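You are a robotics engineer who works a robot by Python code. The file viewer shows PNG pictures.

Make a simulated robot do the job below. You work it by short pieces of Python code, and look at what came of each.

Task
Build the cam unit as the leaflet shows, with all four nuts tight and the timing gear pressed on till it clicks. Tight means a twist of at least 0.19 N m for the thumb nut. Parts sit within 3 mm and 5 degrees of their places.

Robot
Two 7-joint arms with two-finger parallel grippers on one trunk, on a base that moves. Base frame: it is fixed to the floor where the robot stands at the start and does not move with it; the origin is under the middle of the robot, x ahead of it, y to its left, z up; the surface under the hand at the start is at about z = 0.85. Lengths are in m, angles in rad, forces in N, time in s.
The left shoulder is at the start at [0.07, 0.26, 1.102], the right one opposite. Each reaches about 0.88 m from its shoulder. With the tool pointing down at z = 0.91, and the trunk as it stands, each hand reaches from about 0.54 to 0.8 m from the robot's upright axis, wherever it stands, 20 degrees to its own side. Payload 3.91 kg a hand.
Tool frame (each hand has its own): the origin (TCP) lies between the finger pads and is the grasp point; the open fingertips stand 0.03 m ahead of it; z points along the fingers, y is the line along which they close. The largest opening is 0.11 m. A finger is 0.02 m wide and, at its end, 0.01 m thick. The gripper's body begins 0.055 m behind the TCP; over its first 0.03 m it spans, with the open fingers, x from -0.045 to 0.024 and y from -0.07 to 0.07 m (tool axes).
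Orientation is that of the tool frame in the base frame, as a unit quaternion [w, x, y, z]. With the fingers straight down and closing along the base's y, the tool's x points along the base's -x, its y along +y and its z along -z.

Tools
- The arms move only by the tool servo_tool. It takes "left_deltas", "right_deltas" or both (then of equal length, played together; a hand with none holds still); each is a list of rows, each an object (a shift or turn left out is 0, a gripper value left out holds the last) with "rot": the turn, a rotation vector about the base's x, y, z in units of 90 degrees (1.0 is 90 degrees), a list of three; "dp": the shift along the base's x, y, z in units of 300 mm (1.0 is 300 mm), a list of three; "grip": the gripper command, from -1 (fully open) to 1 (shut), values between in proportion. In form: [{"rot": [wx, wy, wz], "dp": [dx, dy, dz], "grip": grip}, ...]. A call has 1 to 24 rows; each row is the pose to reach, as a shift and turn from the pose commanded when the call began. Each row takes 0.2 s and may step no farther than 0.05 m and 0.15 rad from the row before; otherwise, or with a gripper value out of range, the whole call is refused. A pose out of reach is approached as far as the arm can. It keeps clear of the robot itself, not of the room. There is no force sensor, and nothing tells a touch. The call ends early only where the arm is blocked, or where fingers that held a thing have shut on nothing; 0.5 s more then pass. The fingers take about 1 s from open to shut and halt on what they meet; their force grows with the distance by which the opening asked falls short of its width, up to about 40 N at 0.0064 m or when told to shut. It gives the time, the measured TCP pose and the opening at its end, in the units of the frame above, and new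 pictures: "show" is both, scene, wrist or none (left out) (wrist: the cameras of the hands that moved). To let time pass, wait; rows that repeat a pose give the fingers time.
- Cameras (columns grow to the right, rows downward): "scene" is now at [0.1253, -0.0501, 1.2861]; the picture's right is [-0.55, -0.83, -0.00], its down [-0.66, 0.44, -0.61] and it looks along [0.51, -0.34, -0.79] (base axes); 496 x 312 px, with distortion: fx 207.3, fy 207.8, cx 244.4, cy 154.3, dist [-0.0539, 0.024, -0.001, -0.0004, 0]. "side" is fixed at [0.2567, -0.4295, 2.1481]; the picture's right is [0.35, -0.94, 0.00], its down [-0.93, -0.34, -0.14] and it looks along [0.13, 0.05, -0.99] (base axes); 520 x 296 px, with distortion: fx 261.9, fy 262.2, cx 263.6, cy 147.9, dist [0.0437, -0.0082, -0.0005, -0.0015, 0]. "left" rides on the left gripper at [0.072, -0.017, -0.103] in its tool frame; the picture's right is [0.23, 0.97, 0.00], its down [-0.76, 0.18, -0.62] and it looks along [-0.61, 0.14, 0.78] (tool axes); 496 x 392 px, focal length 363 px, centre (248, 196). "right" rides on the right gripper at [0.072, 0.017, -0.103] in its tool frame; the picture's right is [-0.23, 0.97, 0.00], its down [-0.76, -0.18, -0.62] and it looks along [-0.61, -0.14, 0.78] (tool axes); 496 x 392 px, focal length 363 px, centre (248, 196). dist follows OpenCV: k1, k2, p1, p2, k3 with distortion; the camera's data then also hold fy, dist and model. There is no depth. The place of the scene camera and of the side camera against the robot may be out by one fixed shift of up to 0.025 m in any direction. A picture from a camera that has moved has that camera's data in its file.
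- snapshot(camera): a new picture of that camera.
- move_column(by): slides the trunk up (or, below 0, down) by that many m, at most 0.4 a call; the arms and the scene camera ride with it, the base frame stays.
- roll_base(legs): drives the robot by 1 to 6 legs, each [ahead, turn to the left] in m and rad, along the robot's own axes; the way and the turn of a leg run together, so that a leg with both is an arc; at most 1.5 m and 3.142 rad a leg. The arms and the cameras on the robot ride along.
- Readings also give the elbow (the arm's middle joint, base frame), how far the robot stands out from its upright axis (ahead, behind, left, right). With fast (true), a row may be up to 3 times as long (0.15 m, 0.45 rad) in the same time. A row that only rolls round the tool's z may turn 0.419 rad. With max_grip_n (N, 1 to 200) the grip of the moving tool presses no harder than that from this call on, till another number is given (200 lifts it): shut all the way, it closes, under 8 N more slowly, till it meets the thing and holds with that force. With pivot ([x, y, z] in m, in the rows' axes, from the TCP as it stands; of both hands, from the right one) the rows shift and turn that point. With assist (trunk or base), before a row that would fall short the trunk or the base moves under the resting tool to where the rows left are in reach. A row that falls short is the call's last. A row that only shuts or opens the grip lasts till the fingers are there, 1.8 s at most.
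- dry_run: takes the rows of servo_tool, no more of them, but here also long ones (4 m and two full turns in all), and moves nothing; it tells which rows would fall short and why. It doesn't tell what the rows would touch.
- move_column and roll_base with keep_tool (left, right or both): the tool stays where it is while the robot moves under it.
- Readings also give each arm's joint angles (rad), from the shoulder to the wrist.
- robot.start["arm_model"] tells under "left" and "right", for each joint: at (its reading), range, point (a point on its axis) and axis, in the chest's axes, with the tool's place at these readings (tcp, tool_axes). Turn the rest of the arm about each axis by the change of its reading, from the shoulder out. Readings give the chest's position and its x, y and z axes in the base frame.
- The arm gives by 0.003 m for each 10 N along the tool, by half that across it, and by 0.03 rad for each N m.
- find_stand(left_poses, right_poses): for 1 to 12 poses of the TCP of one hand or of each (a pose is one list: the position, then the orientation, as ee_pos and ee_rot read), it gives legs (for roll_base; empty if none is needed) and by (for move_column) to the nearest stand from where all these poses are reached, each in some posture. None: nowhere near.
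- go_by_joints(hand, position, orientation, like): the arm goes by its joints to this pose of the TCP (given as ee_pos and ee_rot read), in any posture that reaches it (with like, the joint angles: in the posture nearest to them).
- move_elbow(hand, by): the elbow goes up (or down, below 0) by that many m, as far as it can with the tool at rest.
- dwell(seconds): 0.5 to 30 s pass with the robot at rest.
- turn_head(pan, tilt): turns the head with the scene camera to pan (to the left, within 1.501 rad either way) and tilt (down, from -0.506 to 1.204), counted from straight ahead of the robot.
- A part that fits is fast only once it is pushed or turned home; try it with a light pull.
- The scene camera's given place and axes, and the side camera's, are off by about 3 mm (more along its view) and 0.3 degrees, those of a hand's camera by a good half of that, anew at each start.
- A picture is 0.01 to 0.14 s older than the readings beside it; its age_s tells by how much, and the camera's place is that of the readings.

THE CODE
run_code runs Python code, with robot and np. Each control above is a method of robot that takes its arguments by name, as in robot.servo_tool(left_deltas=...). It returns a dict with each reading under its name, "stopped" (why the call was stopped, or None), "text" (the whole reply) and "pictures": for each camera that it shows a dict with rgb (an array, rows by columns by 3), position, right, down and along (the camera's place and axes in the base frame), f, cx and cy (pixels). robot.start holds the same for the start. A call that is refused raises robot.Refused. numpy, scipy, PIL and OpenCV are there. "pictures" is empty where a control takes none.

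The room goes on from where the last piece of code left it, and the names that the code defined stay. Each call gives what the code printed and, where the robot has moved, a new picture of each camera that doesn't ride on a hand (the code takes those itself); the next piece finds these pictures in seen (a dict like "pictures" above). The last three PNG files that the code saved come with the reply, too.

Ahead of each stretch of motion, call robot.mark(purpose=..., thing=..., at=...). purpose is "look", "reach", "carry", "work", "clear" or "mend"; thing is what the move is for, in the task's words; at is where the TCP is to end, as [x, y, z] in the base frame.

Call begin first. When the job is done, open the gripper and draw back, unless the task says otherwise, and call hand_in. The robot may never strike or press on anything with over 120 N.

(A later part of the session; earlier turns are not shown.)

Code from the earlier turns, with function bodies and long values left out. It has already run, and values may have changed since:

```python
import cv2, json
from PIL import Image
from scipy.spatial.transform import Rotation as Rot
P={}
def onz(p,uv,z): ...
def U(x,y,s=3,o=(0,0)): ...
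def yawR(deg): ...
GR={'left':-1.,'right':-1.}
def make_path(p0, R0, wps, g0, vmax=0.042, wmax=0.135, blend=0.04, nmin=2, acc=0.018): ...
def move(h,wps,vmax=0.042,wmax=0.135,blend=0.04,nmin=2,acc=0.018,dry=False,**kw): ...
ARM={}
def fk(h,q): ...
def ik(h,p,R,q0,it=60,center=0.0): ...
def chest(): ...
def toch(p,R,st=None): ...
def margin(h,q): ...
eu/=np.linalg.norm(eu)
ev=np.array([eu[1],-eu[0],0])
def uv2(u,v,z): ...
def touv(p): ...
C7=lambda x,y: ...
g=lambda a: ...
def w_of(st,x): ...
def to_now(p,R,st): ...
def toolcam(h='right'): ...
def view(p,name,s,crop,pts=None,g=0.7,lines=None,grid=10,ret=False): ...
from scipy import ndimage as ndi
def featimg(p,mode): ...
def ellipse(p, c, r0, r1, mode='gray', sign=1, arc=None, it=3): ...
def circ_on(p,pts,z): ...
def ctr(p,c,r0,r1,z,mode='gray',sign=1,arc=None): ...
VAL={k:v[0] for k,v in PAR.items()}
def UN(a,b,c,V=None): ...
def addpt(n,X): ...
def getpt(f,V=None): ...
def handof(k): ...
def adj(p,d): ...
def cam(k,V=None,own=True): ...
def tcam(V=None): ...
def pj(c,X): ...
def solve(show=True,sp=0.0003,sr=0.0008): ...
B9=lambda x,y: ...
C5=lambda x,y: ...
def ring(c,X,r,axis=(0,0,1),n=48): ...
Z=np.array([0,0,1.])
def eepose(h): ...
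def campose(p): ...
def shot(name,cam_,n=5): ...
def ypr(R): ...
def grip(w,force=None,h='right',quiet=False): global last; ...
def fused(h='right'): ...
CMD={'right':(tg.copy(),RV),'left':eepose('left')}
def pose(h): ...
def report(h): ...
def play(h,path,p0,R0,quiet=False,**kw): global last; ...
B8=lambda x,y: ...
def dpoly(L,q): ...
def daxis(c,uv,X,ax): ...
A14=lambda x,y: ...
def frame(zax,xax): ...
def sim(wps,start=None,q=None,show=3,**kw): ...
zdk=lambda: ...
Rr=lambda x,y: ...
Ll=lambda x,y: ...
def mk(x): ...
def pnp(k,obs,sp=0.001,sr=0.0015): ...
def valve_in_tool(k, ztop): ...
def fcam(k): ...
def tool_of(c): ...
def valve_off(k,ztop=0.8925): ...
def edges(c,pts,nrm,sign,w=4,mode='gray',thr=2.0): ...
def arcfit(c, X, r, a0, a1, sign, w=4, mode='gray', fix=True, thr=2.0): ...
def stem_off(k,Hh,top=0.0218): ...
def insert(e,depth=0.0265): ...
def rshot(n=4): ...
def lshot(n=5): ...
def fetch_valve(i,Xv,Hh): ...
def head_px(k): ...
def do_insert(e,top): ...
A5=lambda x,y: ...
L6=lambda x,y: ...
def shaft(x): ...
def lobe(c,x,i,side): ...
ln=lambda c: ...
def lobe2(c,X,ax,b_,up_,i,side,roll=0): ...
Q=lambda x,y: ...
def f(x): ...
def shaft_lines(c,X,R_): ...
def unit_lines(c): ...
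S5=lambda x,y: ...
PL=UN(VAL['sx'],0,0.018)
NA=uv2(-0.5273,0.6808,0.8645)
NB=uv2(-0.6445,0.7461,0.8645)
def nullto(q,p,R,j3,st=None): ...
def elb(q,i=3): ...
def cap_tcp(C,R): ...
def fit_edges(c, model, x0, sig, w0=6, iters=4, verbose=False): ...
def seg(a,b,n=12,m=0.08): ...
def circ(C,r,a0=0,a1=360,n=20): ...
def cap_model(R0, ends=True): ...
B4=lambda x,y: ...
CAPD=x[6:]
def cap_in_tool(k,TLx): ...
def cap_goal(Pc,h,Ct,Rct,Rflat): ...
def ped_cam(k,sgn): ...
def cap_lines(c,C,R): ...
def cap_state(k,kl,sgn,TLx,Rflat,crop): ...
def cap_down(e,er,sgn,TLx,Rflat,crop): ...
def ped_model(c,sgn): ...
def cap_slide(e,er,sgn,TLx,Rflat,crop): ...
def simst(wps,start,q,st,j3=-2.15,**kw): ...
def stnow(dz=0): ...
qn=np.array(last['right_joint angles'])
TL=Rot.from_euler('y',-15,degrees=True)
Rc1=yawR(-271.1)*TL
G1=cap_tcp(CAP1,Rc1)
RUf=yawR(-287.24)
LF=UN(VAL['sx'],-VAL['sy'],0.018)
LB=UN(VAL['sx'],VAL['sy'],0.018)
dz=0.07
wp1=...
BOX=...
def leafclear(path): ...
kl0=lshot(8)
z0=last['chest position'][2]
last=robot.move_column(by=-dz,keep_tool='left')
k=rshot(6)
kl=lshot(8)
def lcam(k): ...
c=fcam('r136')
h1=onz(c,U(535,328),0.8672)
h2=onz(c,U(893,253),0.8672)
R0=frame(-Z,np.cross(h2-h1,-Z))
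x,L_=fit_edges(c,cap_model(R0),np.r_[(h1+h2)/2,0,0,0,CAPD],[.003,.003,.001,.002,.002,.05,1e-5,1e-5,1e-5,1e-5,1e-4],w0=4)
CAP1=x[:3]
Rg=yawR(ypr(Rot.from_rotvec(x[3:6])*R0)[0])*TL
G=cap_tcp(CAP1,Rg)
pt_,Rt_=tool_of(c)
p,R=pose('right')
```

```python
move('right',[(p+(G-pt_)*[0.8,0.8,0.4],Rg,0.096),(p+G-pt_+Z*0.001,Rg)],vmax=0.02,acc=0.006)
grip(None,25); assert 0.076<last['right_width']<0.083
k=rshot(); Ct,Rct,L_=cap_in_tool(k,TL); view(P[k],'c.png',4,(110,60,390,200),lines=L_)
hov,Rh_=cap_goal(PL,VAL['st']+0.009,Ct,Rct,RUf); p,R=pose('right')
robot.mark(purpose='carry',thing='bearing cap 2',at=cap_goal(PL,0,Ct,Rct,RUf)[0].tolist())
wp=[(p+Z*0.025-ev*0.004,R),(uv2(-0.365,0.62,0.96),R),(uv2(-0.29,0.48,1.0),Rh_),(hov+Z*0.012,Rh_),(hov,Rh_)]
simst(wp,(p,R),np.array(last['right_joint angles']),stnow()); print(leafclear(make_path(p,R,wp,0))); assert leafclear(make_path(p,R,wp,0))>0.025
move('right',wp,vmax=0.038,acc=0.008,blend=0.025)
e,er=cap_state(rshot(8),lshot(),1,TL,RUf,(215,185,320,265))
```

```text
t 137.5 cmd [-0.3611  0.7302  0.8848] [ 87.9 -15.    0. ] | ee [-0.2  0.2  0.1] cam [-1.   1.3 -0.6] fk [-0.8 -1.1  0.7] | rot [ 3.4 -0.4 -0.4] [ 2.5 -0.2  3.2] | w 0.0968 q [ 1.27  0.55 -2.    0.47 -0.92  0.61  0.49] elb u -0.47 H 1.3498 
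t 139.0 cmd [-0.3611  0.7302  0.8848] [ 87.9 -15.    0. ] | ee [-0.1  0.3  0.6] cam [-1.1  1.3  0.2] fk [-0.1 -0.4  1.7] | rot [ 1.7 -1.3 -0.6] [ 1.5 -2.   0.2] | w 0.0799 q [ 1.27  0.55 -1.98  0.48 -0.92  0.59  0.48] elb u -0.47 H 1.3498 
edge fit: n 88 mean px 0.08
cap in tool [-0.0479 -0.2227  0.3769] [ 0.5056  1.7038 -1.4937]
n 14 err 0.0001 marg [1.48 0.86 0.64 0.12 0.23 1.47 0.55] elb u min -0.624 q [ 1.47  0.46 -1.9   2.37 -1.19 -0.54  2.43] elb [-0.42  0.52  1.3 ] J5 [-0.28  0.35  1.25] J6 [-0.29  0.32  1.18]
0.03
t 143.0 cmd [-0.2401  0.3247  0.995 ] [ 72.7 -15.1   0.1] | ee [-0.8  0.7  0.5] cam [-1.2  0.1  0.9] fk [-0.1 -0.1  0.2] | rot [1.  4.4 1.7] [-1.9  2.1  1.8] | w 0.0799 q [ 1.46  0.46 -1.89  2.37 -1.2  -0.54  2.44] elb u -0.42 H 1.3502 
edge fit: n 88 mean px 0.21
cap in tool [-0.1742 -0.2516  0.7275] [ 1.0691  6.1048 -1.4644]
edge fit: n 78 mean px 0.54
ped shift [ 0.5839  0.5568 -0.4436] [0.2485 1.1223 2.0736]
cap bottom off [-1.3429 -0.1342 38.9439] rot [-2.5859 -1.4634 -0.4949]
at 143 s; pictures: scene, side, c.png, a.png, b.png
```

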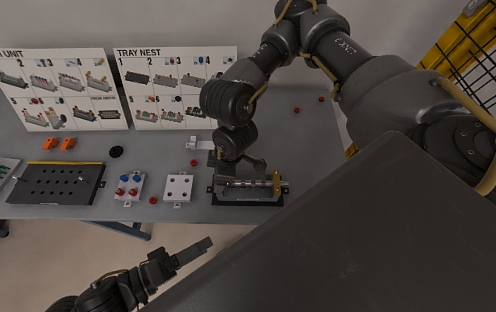

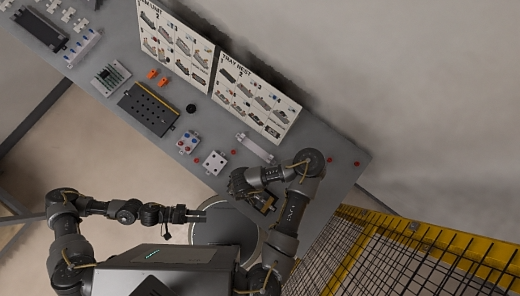

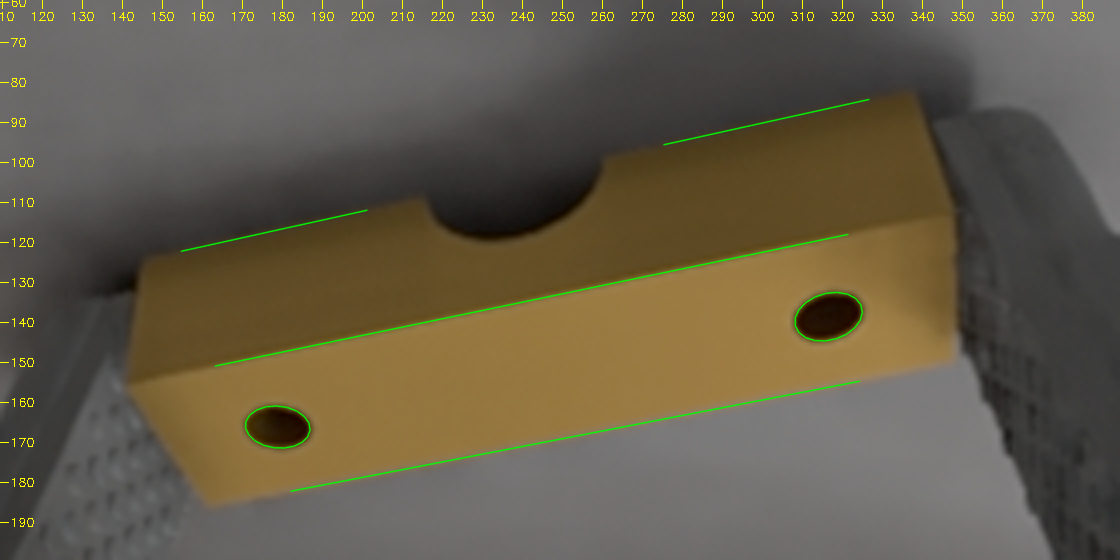

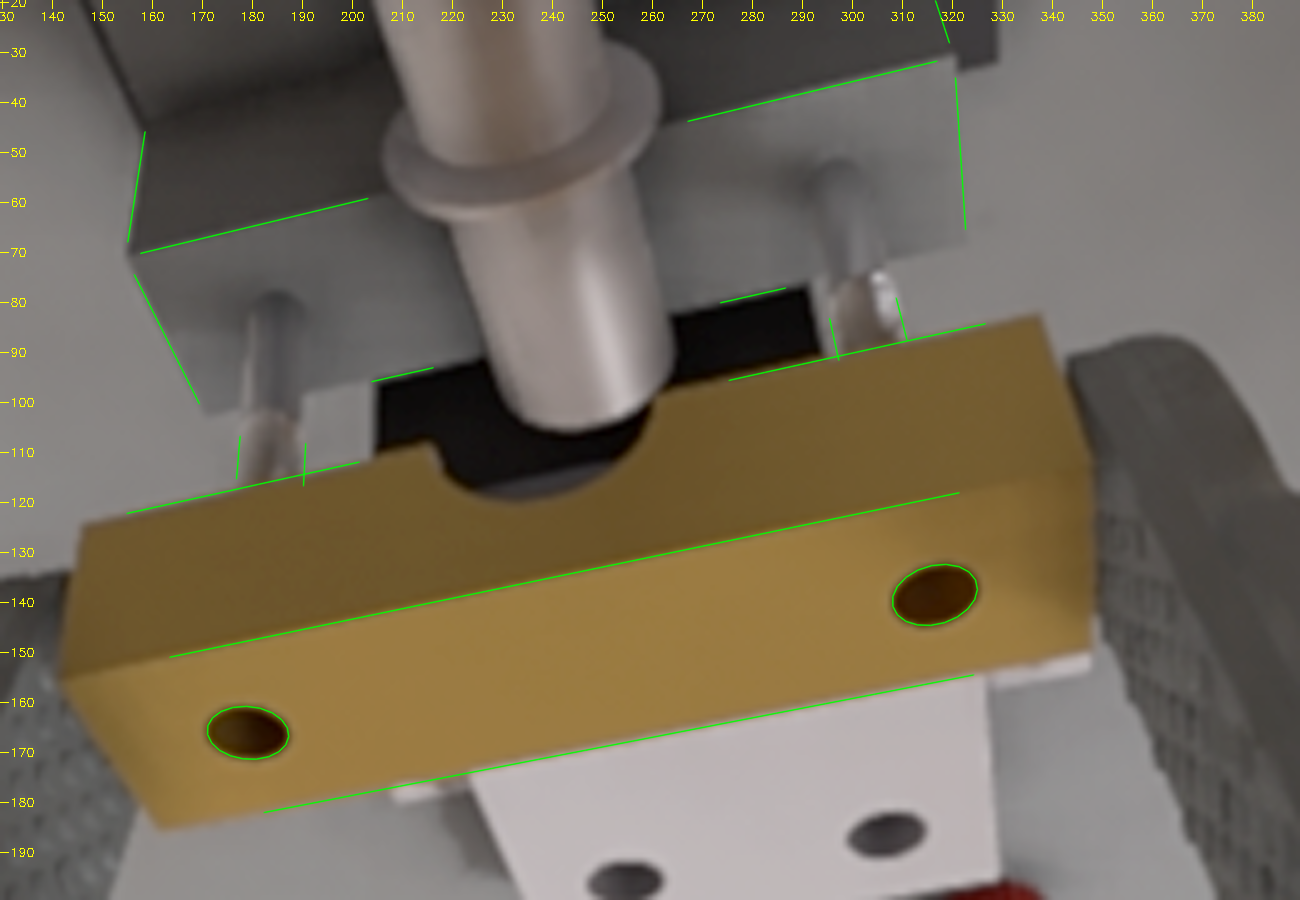

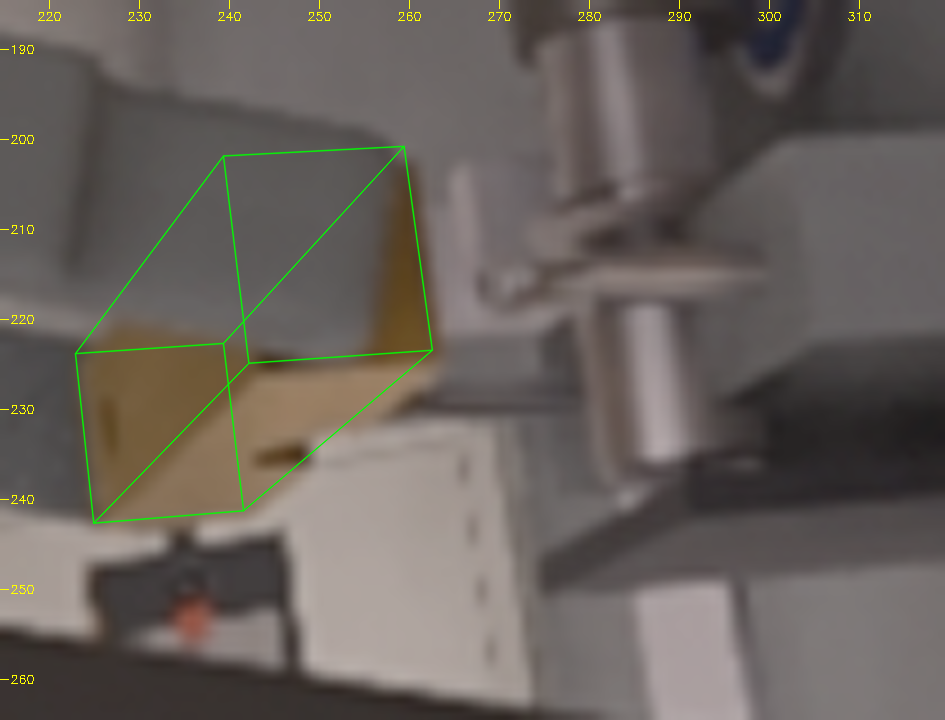

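```python
p,R=pose('right'); move('right',[(p-uv2(-0.0007,-0.0001,0.0382)+Z*0.031,R)],nmin=3)
e,er=cap_state(rshot(8),lshot(),1,TL,RUf,(215,185,320,265))
```

```text
t 143.9 cmd [-0.2394  0.3248  0.9878] [ 72.7 -15.1   0.1] | ee [-0.  -0.1  1.2] cam [-0.9  0.2  0.9] fk [0.1 0.2 0.3] | rot [0.5 1.7 1.7] [0.5 0.9 4.4] | w 0.0799 q [ 1.44  0.46 -1.89  2.36 -1.19 -0.55  2.41] elb u -0.43 H 1.3502 
edge fit: n 88 mean px 0.2
cap in tool [-0.1631 -0.2577  0.6745] [ 0.3706  3.4794 -1.6462]
edge fit: n 55 mean px 0.19
ped shift [ 0.9769  0.0614 -0.472 ] [ 0.4351 -0.3992  1.6774]
cap bottom off [-0.5455  0.0524 32.1283] rot [ 0.8887 -1.1768  2.0206]
at 144 s; pictures: scene, side, a.png, b.png
```

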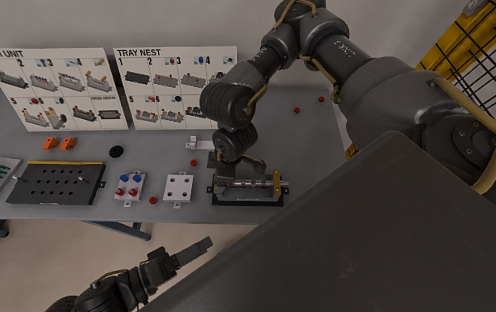

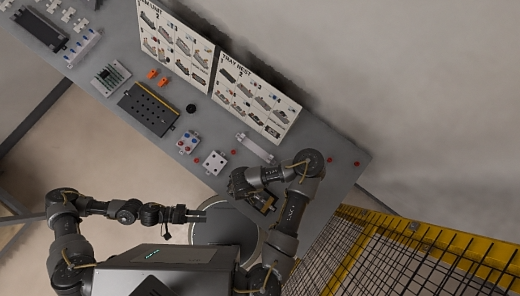

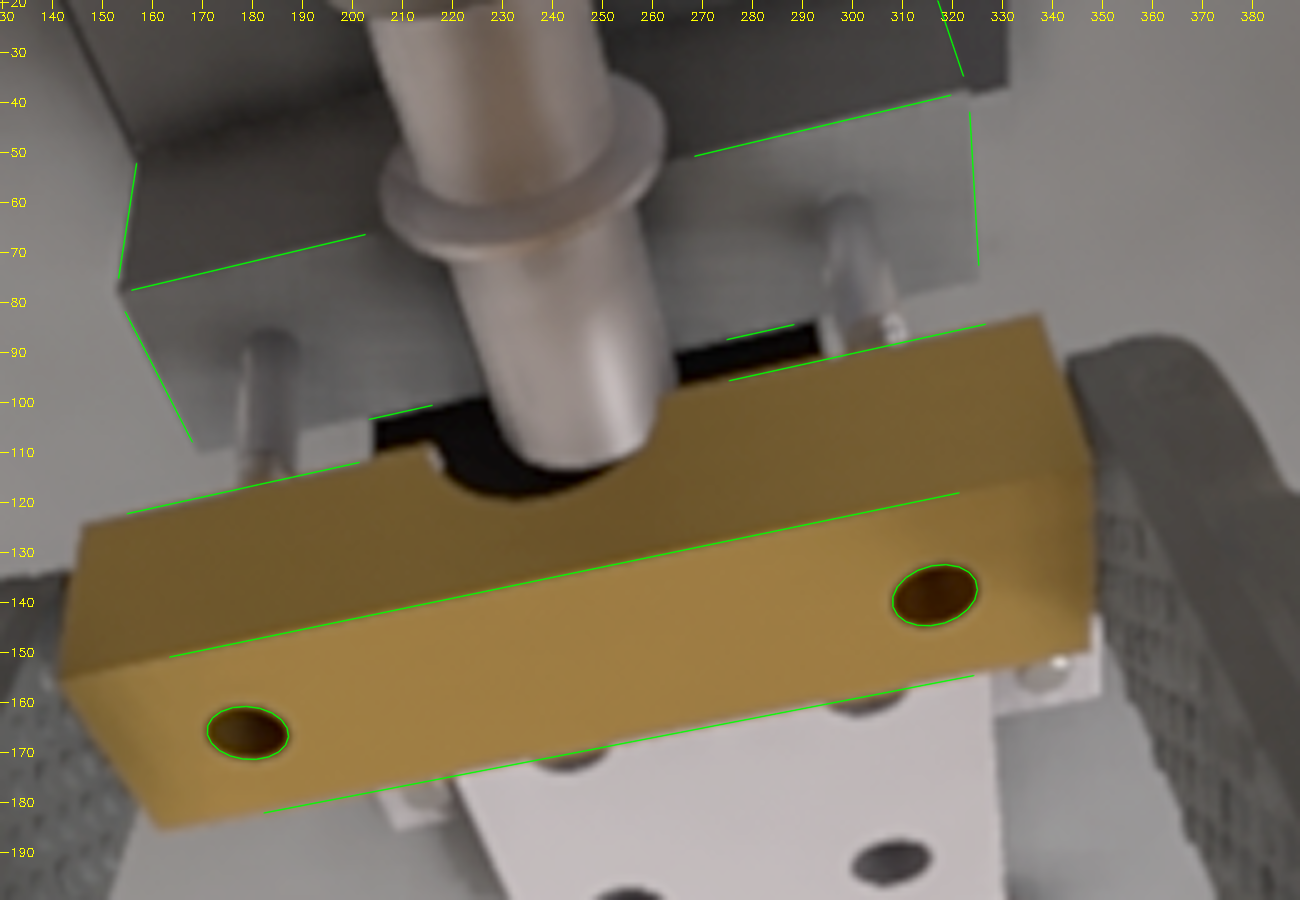

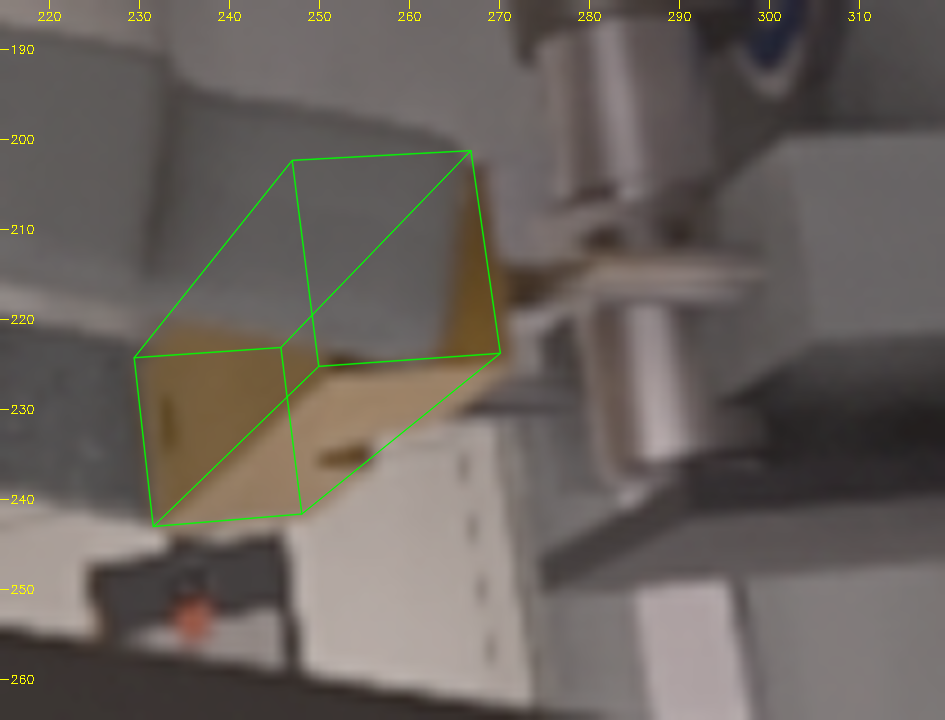

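```python
cap_slide(e+uv2(0.0005,0,-0.0004),er,1,TL,RUf,(235,180,340,260))
```

```text
t 145.3 cmd [-0.2393  0.3248  0.9781] [ 72.6 -15.1   0.1] | ee [0.2 0.6 0.8] cam [-0.6  0.9  0.9] fk [0.1 0.5 0.4] | rot [-0.6  3.3  2.5] [-1.6  0.1  3.7] | w 0.0799 q [ 1.42  0.47 -1.9   2.34 -1.18 -0.57  2.38] elb u -0.43 H 1.3502 
edge fit: n 88 mean px 0.15
cap in tool [-0.1735 -0.2574  0.7252] [ 1.6205  5.8022 -0.7313]
edge fit: n 42 mean px 0.14
ped shift [ 1.5121  0.4921 -0.4236] [-0.0858 -0.3204  2.2085]
height 0.02211383931418509
t 146.8 cmd [-0.2393  0.3248  0.9556] [ 72.6 -15.1   0.1] | ee [0.2 0.1 2.5] cam [0.3 1.1 2.2] fk [0.3 0.6 1.7] | rot [2.1 2.9 2.9] [2.1 2.5 2.9] | w 0.0799 q [ 1.35  0.48 -1.9   2.28 -1.14 -0.61  2.29] elb u -0.44 H 1.3503 
edge fit: n 79 mean px 0.37
cap in tool [ 0.9668  0.1183 -1.4338] [ 0.6633  0.0577 -0.4287]
height 0.002473179944720627 r144 l145
at 147 s; pictures: scene, side, a.png, b.png
```

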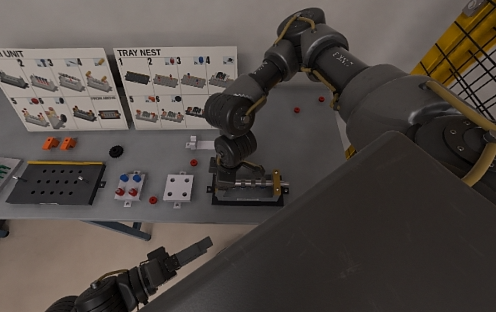

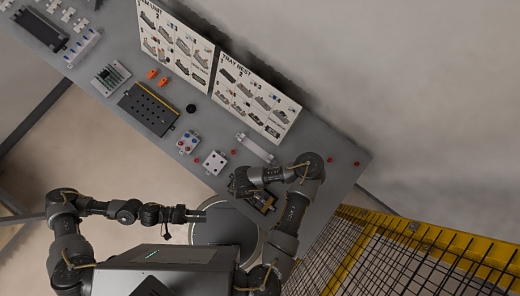

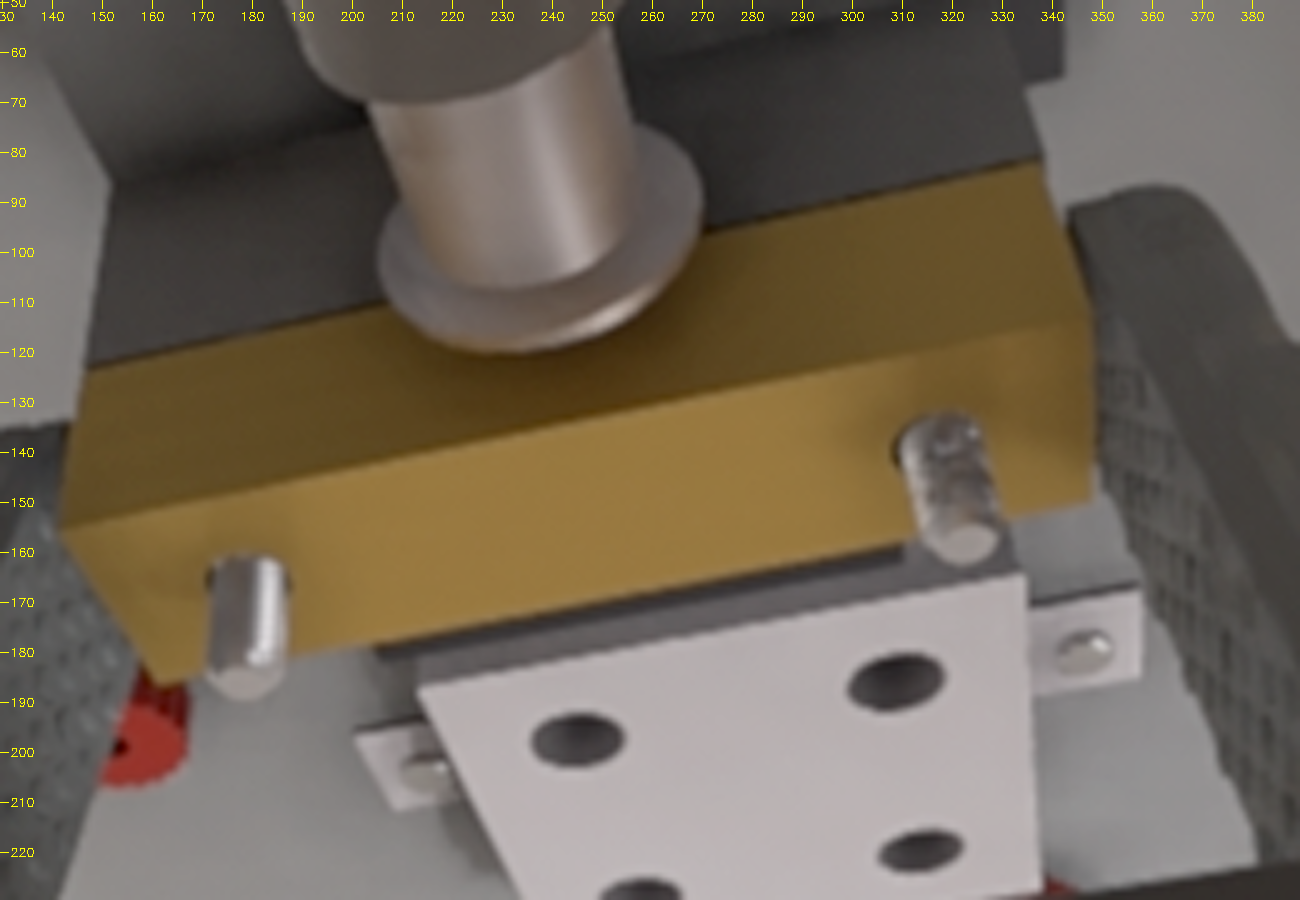

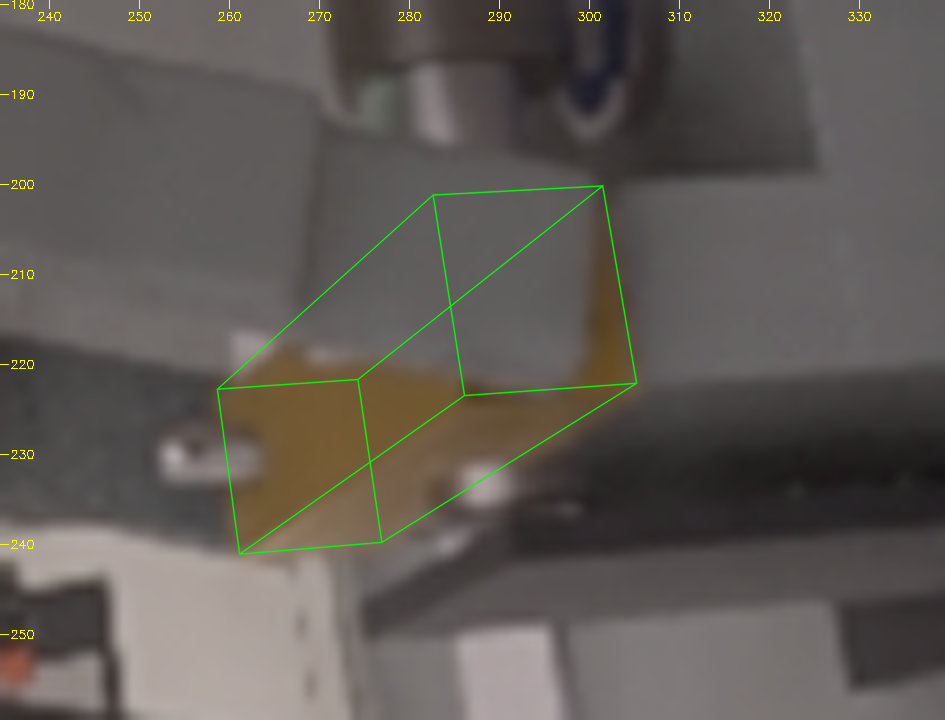

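```python
p,R=pose('right'); qn=np.array(last['right_joint angles'])
wp=[(p+Z*0.045,R),(uv2(-0.30,0.48,1.0),yawR(-235),0.07),(uv2(-0.44,0.66,0.97),yawR(-170),0.045),(NA+Z*0.065,yawR(-140)),(NA+Z*0.045,)]
a,q=simst(wp,(p,R),qn,stnow()); print(leafclear(make_path(p,R,wp,0))); assert leafclear(make_path(p,R,wp,0))>0.04
robot.mark(purpose='clear',thing='bearing cap 2',at=(p+Z*0.045).tolist()); grip(0.098,quiet=True)
robot.mark(purpose='reach',thing='thumb nut 1',at=(NA+Z*0.02).tolist())
move('right',wp,wmax=0.145,vmax=0.045,acc=0.015)
k=rshot(8); kl=lshot(8); print(k,kl); c=fcam(k)
view(c,'a.png',9,(190,60,300,160),[pj(c,NA)]); view(lcam(kl),'b.png',5,(215,20,345,270))
```

```text
n 23 err 0.0001 marg [1.32 0.87 0.46 0.15 0.28 1.42 0.6 ] elb u min -0.638 q [ 1.43  1.02 -2.07  1.21 -0.96  0.14 -1.69] elb [-0.63  0.51  1.3 ] J5 [-0.52  0.67  1.18] J6 [-0.53  0.68  1.1 ]
0.052
t 152.6 cmd [-0.5273  0.6808  0.9095] [-140.    0.    0.] | ee [ 0.5  1.1 -0.5] cam [-0.7  1.5 -0.4] fk [ 0.9 -0.2  0.2] | rot [ 4.4 -0.8  2.3] [4.  1.  1.6] | w 0.0463 q [ 1.48  1.   -2.17  1.22 -0.91  0.17 -1.66] elb u -0.63 H 1.3503 
r146 l147
at 153 s; pictures: scene, side, a.png, b.png
```

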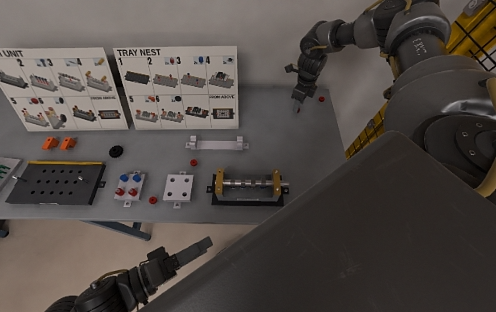

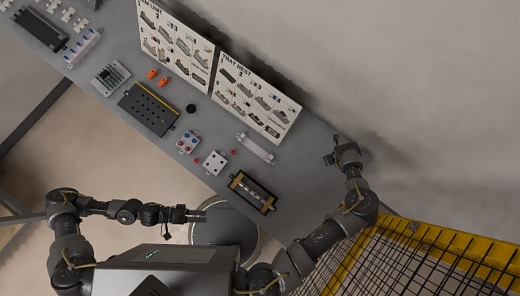

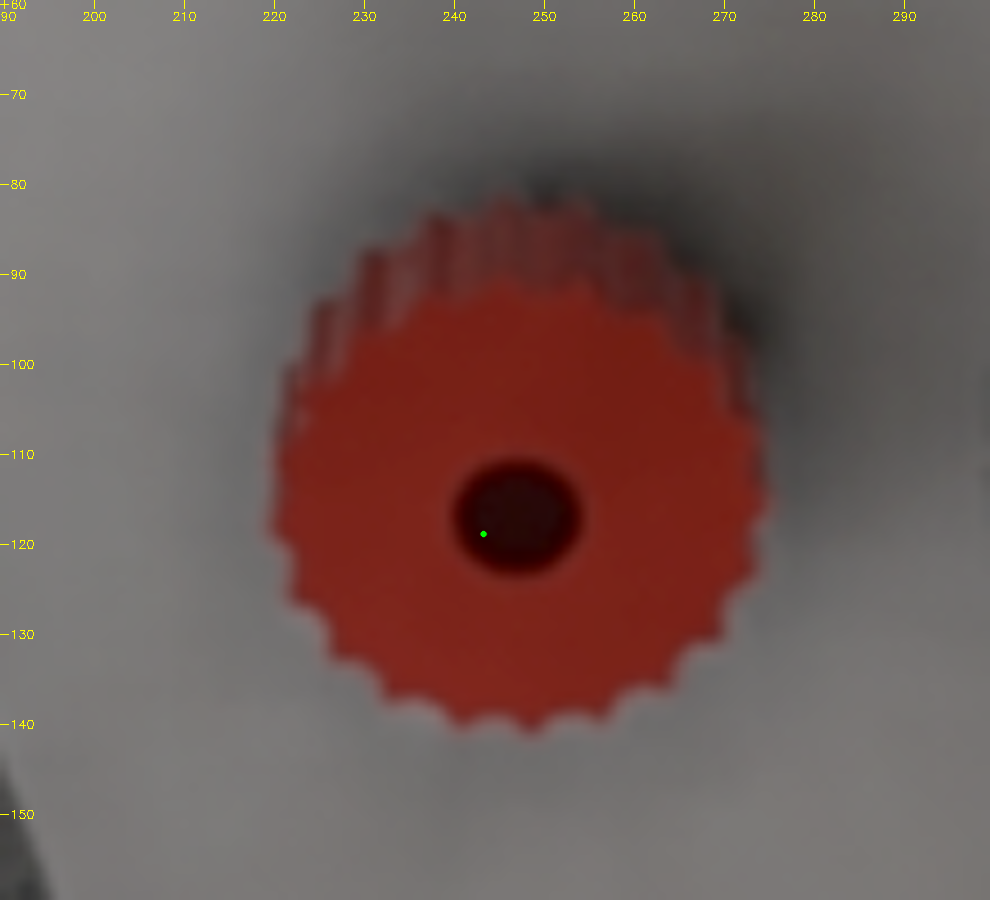

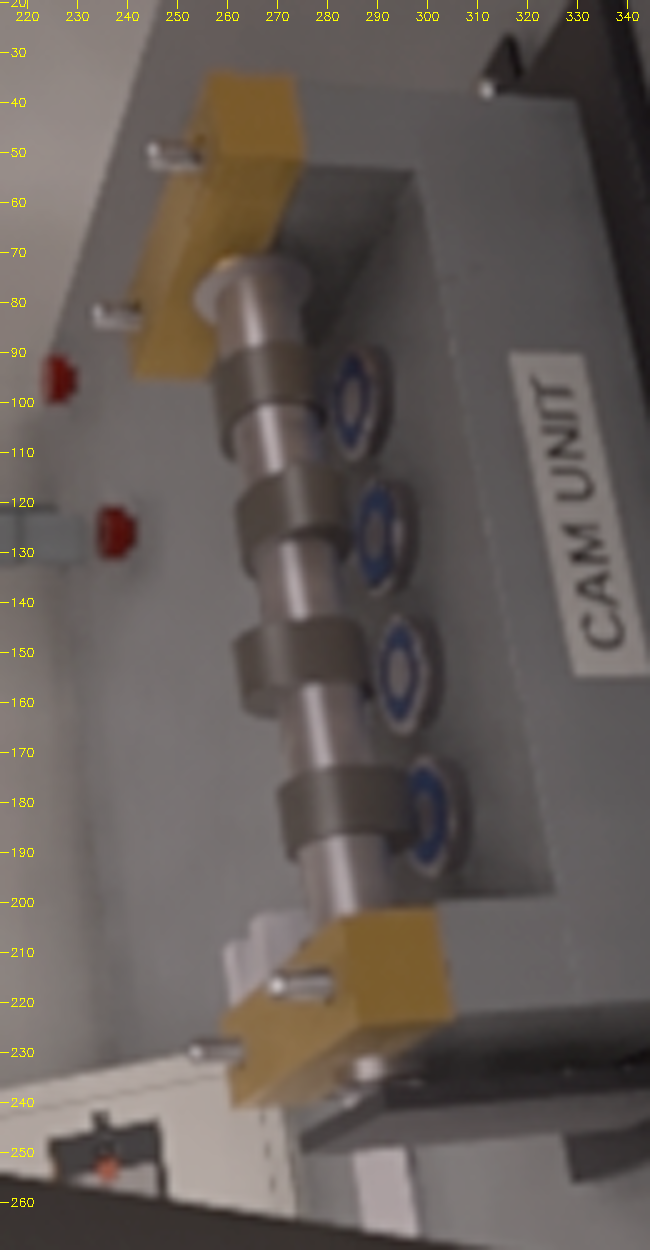

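```python
def nut_px(c,guess):
    a=c['rgb'].astype(np.float32); m=(a[...,0]>1.9*a[...,1])&(a[...,0]>1.9*a[...,2])&(a[...,0]>25); m=ndi.binary_fill_holes(m); lab,n_=ndi.label(m)
    cs=[(np.array(ndi.center_of_mass(lab==i))[::-1],(lab==i).sum()) for i in range(1,n_+1)]; cs=[c_ for c_,s_ in cs if s_>600]
    return min(cs,key=lambda q:np.linalg.norm(q-guess))+[0,5]
def nut_top(c,z,guess):
    q=nut_px(c,pj(c,np.r_[guess[:2],z])); X=onz(c,q,z); X,r_,n_,e_=arcfit(c,X,0.0032,-180,165,1,6,'R',False); X2,r2,n2,e2=arcfit(c,X,0.012,95,265,-1,4,'red',False)
    return X,r_,r2
def nut_off(k,z=0.8645):
    c=fcam(k); p_,R_=tool_of(c); X,r_,r2=nut_top(c,z,p_); print('nut r',round(r_*1e3,2),round(r2*1e3,2),'off',touv(X-p_)*1e3,'tool',R_.inv().apply(X-p_)*1e3); return X-p_,R_.inv().apply(X-p_)
def pick_nut(k):
    e,_=nut_off(k); assert np.hypot(e[0],e[1])<0.006
    p,R=pose('right'); move('right',[(p+e*[0.9,0.9,0]-Z*0.010,R,0.036),(p+e+Z*0.0182,R)],vmax=0.012,acc=0.005,blend=0.005)
    k1=rshot(); e,et=nut_off(k1)
    if abs(et[0])>0.0009 or abs(et[2]-0.0185)>0.0013:
        p,R=pose('right'); move('right',[(p+e+Z*0.0185,R)]); k1=rshot(); e,et=nut_off(k1)
    grip(None,15); k2=rshot(); e,et=nut_off(k2); assert 0.022<last['right_width']<0.027
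    Image.fromarray(np.hstack([view(P[k_],'',6,(190,80,300,200),[pj(tcam(),[0,0,0.0185])],ret=True) for k_ in(k1,k2)])).save('a.png'); return et
NT=pick_nut('r146')
```

```text
nut r 3.09 11.84 off [ -0.4969   0.4758 -44.5325] tool [-0.0741  0.8323 44.53  ]
t 154.1 cmd [-0.5278  0.6813  0.8832] [-140.    0.    0.] | ee [-0.9 -0.6 -0.6] cam [ 0.3 -0.1 -0.1] fk [ 0.2 -1.4  0.2] | rot [ 4.4 -0.8  2.3] [4.6 0.7 3.1] | w 0.0359 q [ 1.4   0.97 -2.17  1.16 -0.86  0.18 -1.66] elb u -0.62 H 1.3503 
nut r 3.11 11.96 off [  0.0367   0.7006 -18.3558] tool [ 0.4521  0.6409 18.3525]
t 156.2 cmd [-0.5278  0.6813  0.8832] [-140.    0.    0.] | ee [-0.1 -0.2  0.4] cam [0.5 1.  0.9] fk [ 0.1 -0.6  1.2] | rot [ 4.4 -0.8  2.3] [5.7 1.8 2.6] | w 0.0226 q [ 1.41  0.97 -2.17  1.16 -0.86  0.19 -1.67] elb u -0.62 H 1.3503 
nut r 3.13 11.43 off [  0.3853  -0.1749 -19.3091] tool [ 0.2701 -0.2602 19.3101]
at 156 s; pictures: scene, side, a.png
```

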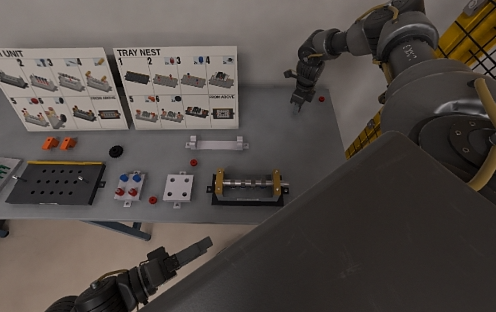

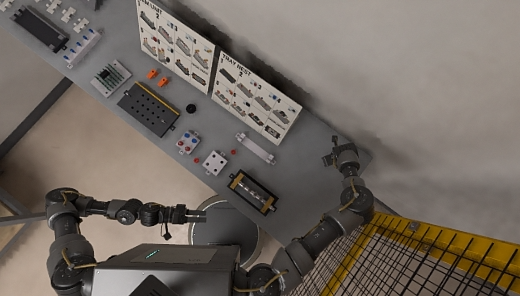

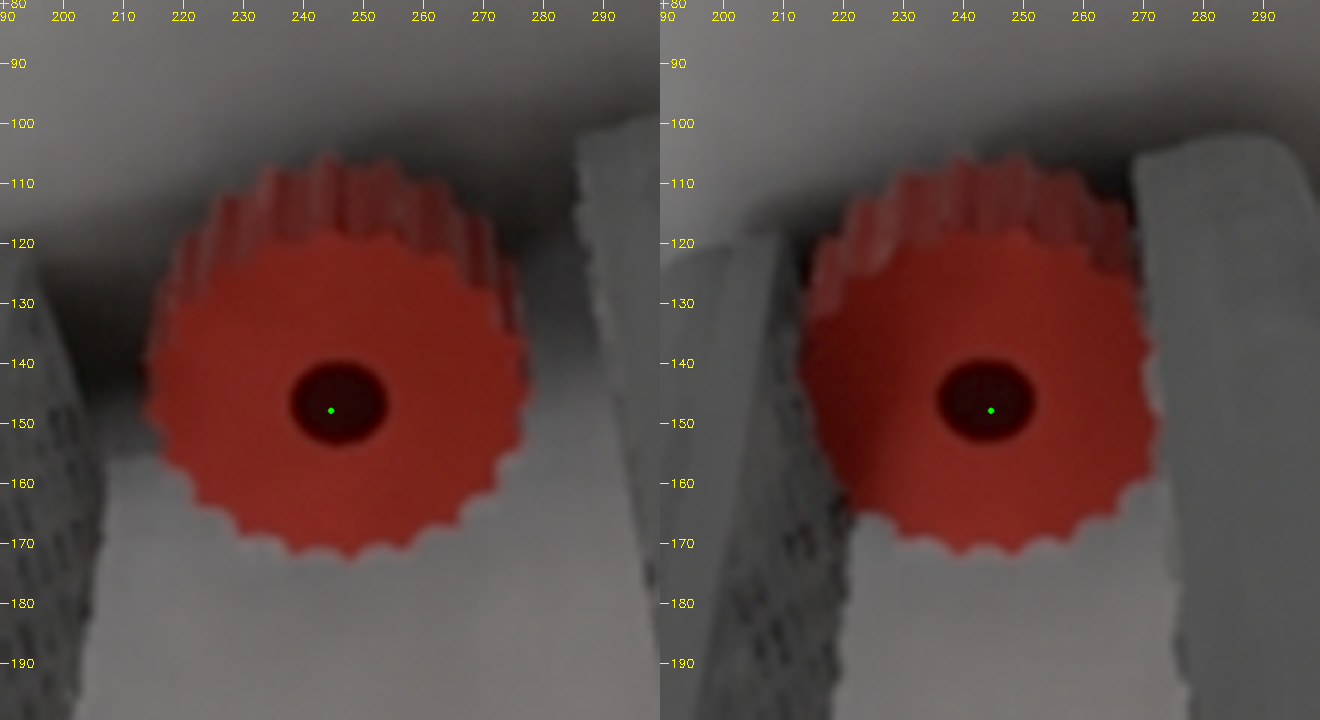

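```python
p,R=pose('right'); qn=np.array(last['right_joint angles']); ZTIP=VAL['z']+VAL['st']
hov=np.r_[LB[:2],ZTIP+0.0335+0.007]
wp=[(p+Z*0.035,R),(uv2(-0.43,0.65,0.97),yawR(-110)),(uv2(-0.29,0.48,1.01),yawR(-35)),(hov+Z*0.015,yawR(8)),(hov,)]
a,q=simst(wp,(p,R),qn,stnow()); print(leafclear(make_path(p,R,wp,0))); assert leafclear(make_path(p,R,wp,0))>0.035
pl_,Rl_=pose('left'); LP=pl_+Rl_.apply(BOX*[1,-1,1]); print('left hand from front stud axis',np.linalg.norm((LP-LF)[:,:2],axis=1).min())
robot.mark(purpose='carry',thing='thumb nut 1',at=(hov-Z*0.008).tolist())
move('right',wp,wmax=0.145,vmax=0.045,acc=0.012)
k=rshot(8); kl=lshot(8); print(k,kl); c=fcam(k)
view(c,'a.png',4,(90,0,400,240),[pj(c,getpt('sx,-sy,st')),pj(c,getpt('sx,sy,st'))],lines=cap_lines(c,UN(VAL['sx'],0,CAPD[2]),RUf)[:1]); view(lcam(kl),'b.png',14,(215,195,295,260))
```

```text
n 23 err 0.0001 marg [1.28 0.71 0.45 0.34 0.31 1.8  0.25] elb u min -0.635 q [ 1.64  0.31 -2.08  2.16 -1.12 -0.2  -2.75] elb [-0.37  0.51  1.36] J5 [-0.22  0.36  1.26] J6 [-0.23  0.35  1.18]
0.035
Traceback (most recent call last):
  File "code72", line 5, in <module>
    a,q=simst(wp,(p,R),qn,stnow()); print(leafclear(make_path(p,R,wp,0))); assert leafclear(make_path(p,R,wp,0))>0.035
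                                                                                  ^^^^^^^^^^^^^^^^^^^^^^^^^^^^^^^^^^^^
AssertionError
at 156 s; pictures: none, as the robot has not moved
```

```python
wp=[(p+Z*0.035,R),(uv2(-0.44,0.62,0.97),yawR(-100)),(uv2(-0.29,0.47,1.01),yawR(-30)),(hov+Z*0.015,yawR(10)),(hov,)]
a,q=simst(wp,(p,R),qn,stnow()); print(leafclear(make_path(p,R,wp,0))); assert leafclear(make_path(p,R,wp,0))>0.04
pl_,Rl_=pose('left'); LP=pl_+Rl_.apply(BOX*[1,-1,1]); print('left hand from front stud axis',np.linalg.norm((LP-LF)[:,:2],axis=1).min())
robot.mark(purpose='carry',thing='thumb nut 1',at=(hov-Z*0.008).tolist())
move('right',wp,wmax=0.145,vmax=0.045,acc=0.012)
k=rshot(8); kl=lshot(8); print(k,kl); c=fcam(k)
view(c,'a.png',4,(90,0,400,240),[pj(c,getpt('sx,-sy,st')),pj(c,getpt('sx,sy,st'))],lines=cap_lines(c,UN(VAL['sx'],0,CAPD[2]),RUf)[:1]); view(lcam(kl),'b.png',14,(215,195,295,260))
```

```text
n 23 err 0.0001 marg [1.29 0.71 0.45 0.34 0.3  1.8  0.21] elb u min -0.638 q [ 1.64  0.31 -2.08  2.16 -1.12 -0.2  -2.79] elb [-0.37  0.51  1.36] J5 [-0.22  0.36  1.26] J6 [-0.23  0.35  1.18]
0.059
left hand from front stud axis 0.15484731930426002
t 161.3 cmd [-0.2322  0.3529  0.9904] [10.  0.  0.] | ee [-1.2 -0.   0.6] cam [-2.3 -0.1  0.3] fk [-1.1 -0.9  1.1] | rot [ 3.4  3.  -2.3] [ 3.2  2.1 -0.5] | w 0.0226 q [ 1.65  0.31 -2.09  2.16 -1.1  -0.2  -2.79] elb u -0.37 H 1.3508 
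r150 l151
at 161 s; pictures: scene, side, a.png, b.png
```

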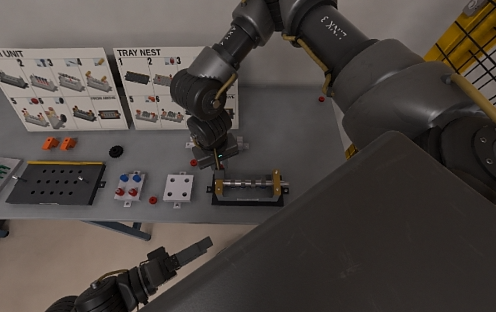

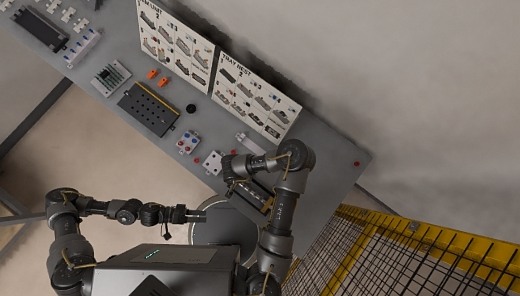

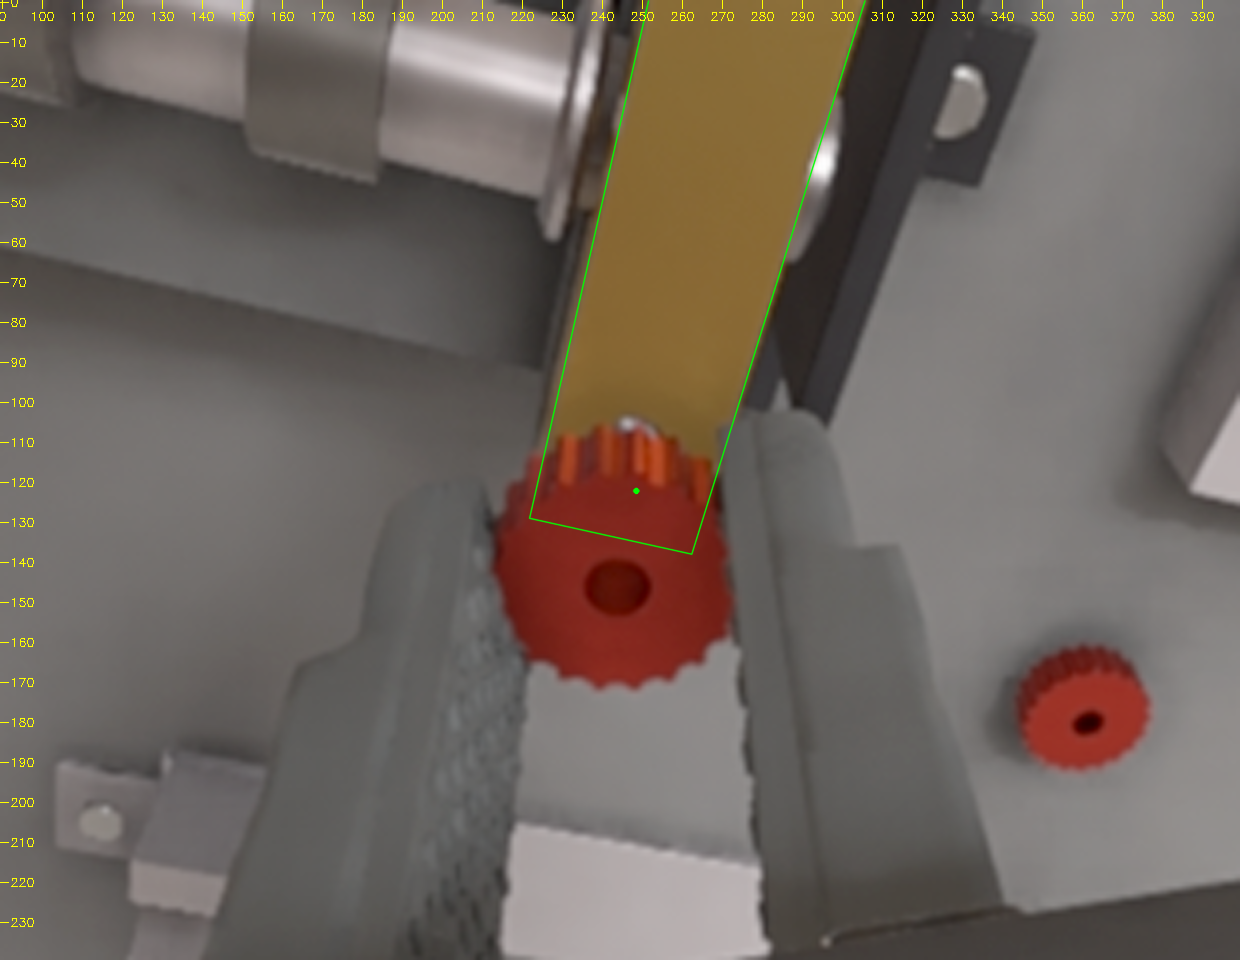

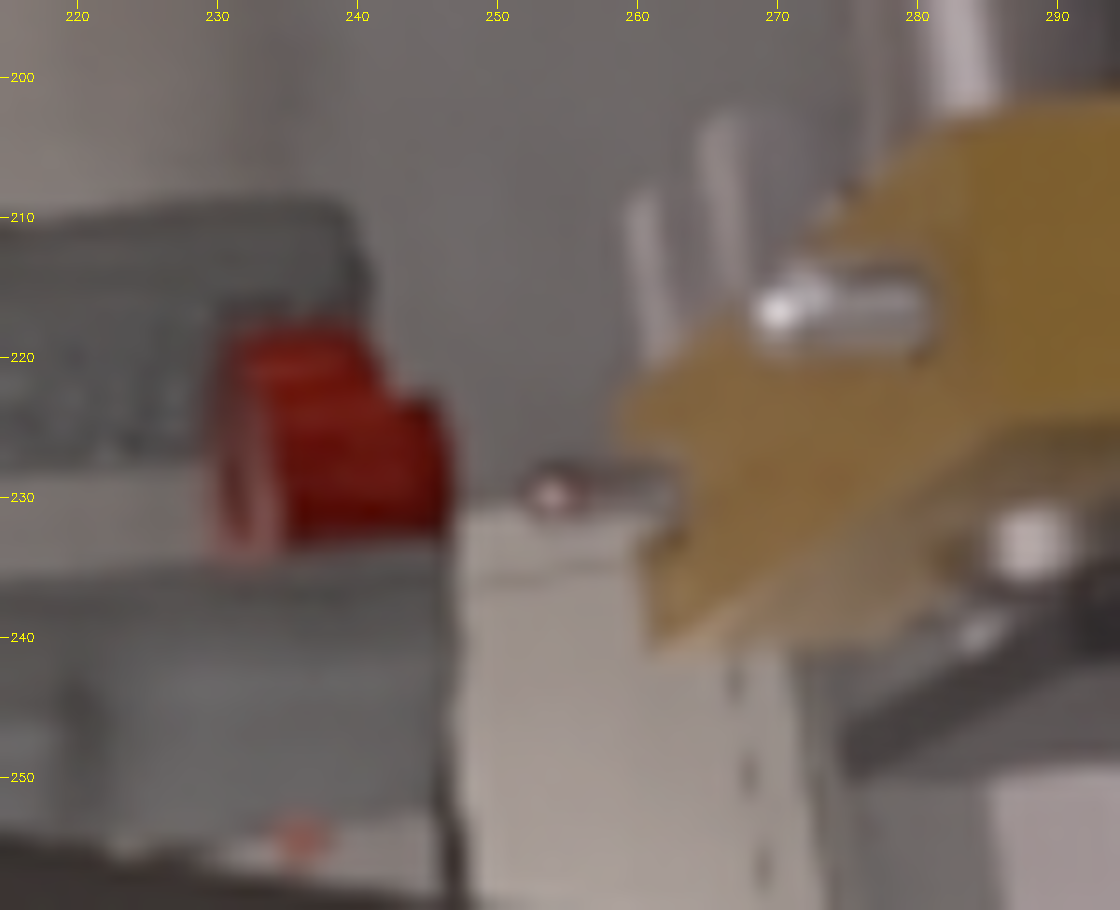

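```python
def tool_mask(w,nut=True):
    tc=tcam(); m=np.zeros((392,496),np.uint8); hull=lambda X:cv2.fillConvexPoly(m,cv2.convexHull(np.array([pj(tc,x_) for x_ in X]).round().astype(np.int32)),1)
    for s_ in(-1,1): hull([[x_,s_*(w/2+t_),z_] for x_ in(-0.011,0.011) for z_,tt in((0.03,0.011),(0.0,0.016),(-0.05,0.017)) for t_ in(0,tt)])
    if nut: hull([q_ for z_ in(0.018,0.030) for q_ in circ((0,0,z_),0.0128)])
    cv2.fillPoly(m,[np.array([(0,280),(495,198),(495,391),(0,391)])],1); return cv2.dilate(m,np.ones((5,5),np.uint8))
def occluded(c,X):
    O=UN(0,0,0); A=np.array([UN(1,0,0)-O,UN(0,1,0)-O,Z]); x=A@(X-O); d=A@(c['position']-X); d/=np.linalg.norm(d); Q_=x+np.arange(0.002,0.09,0.001)[:,None]*d; a,b,z=Q_.T; sx=VAL['sx']
    return (((abs(abs(a)-sx)<0.0098)&(abs(b)<0.0398)&(z<0.0176))|((a>-0.13)&(a<0.104)&(np.hypot(b,z)<np.where(abs(a)<0.056,0.017,np.where(abs(a)<0.078,0.013,0.009))))|((abs(a)<sx+0.0098)&(abs(b)<0.0398)&(z<VAL['zd']))|((np.hypot(abs(a)-sx,abs(b)-VAL['sy'])<0.0027)&(z<0.03))|np.any([(np.hypot(a-n_[0]*sx,b-n_[1]*VAL['sy'])<0.014)&(z<0.034) for n_ in NUTS_ON]+[a>9],0)).any()
NUTS_ON=[]
def unit_cam(k,nut=True,sz=0.0007):
    c=fcam(k); m=tool_mask(P[k]['w'],nut); sx,sy,pw,bw,zd=[VAL[k_] for k_ in('sx','sy','pw','bw','zd')]; H_=CAPD[2]; raw=[]
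    for sg in(-1,1):
        for e_ in(-1,1):
            raw+=[(seg(UN(sg*sx+e_*0.01,-bw,H_),UN(sg*sx+e_*0.01,bw,H_),24,0.02),'red',2.5),(seg(UN(sg*sx-0.01,e_*bw,H_),UN(sg*sx+0.01,e_*bw,H_),7,0.1),'red',2.5)]
            S=UN(sg*sx,e_*sy,H_); d=c['position']-S; a=np.degrees(np.arctan2(d[1],d[0]))
            if (sg,e_) not in NUTS_ON: raw.append((circ(S,0.0032,a-75,a+75,12),'red',4))
        raw.append((seg(UN(-sx+pw,sg*bw,zd),UN(sx-pw,sg*bw,zd),45,0.01),'gray',1.2))
    cs=[]
    for pts,mode,thr in raw:
        ok=[]
        for X in pts:
            q=pj(c,X).round().astype(int)
            if (X-c['position'])@c['along']>0.05 and 3<q[0]<492 and 3<q[1]<388 and not m[q[1],q[0]] and not occluded(c,X): ok.append(X)
        if len(ok)>=3: cs.append((np.array(ok),mode,thr))
    O=tool_of(c)[0]-Z*0.04
    def model(x):
        R=Rot.from_rotvec(x[3:6]).as_matrix(); return [((p_-O)@R.T+O+x[:3],m_,t_) for p_,m_,t_ in cs]
    x,L_=fit_edges(c,model,np.zeros(6),[.0008,.0008,sz,.0012,.0012,.002],w0=4)
    Ri_=Rot.from_rotvec(x[3:6]).inv(); c2=dict(c); c2['position']=Ri_.apply(c['position']-O-x[:3])+O
    for a_ in('right','down','along'): c2[a_]=Ri_.apply(c[a_])
    print('unit shift',touv(x[:3])*1e3,x[3:]*1e3); return c2,L_
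def nut_lines(c,T): return [ring(c,T,0.012),ring(c,T-Z*0.0098,0.012),ring(c,T-Z*0.0145,0.0068)]
def nut_state(k,kl,S,zt):
    c,L_=unit_cam(k); p_,R_=tool_of(c); T,r_,r2=nut_top(c,(p_+R_.apply([0,0,zt]))[2],p_); e=T-np.r_[S[:2],ZTIP+0.0145]; print('nut bottom - stud tip',touv(e)*1e3,'in tool',R_.inv().apply(T-p_)*1e3,'r',r_)
    view(c,'a.png',3,(60,0,440,240),[pj(c,T)],lines=L_,grid=20); cl=lcam(kl); q=pj(cl,S).astype(int)
    view(cl,'b.png',16,(q[0]-42,q[1]-22,q[0]+12,q[1]+22),[pj(cl,np.r_[S[:2],ZTIP]),pj(cl,S)],lines=nut_lines(cl,T)); return e
e=nut_state('r150','l151',LB,0.019)
```

```text
edge fit: n 58 mean px 0.18
unit shift [-0.1072 -0.8225  0.9481] [-0.0957  0.166   1.5273]
nut bottom - stud tip [-1.958   0.4342  6.4814] in tool [ 0.4385 -0.2163 18.9999] r 0.003198955098135556
at 161 s; pictures: a.png, b.png
```

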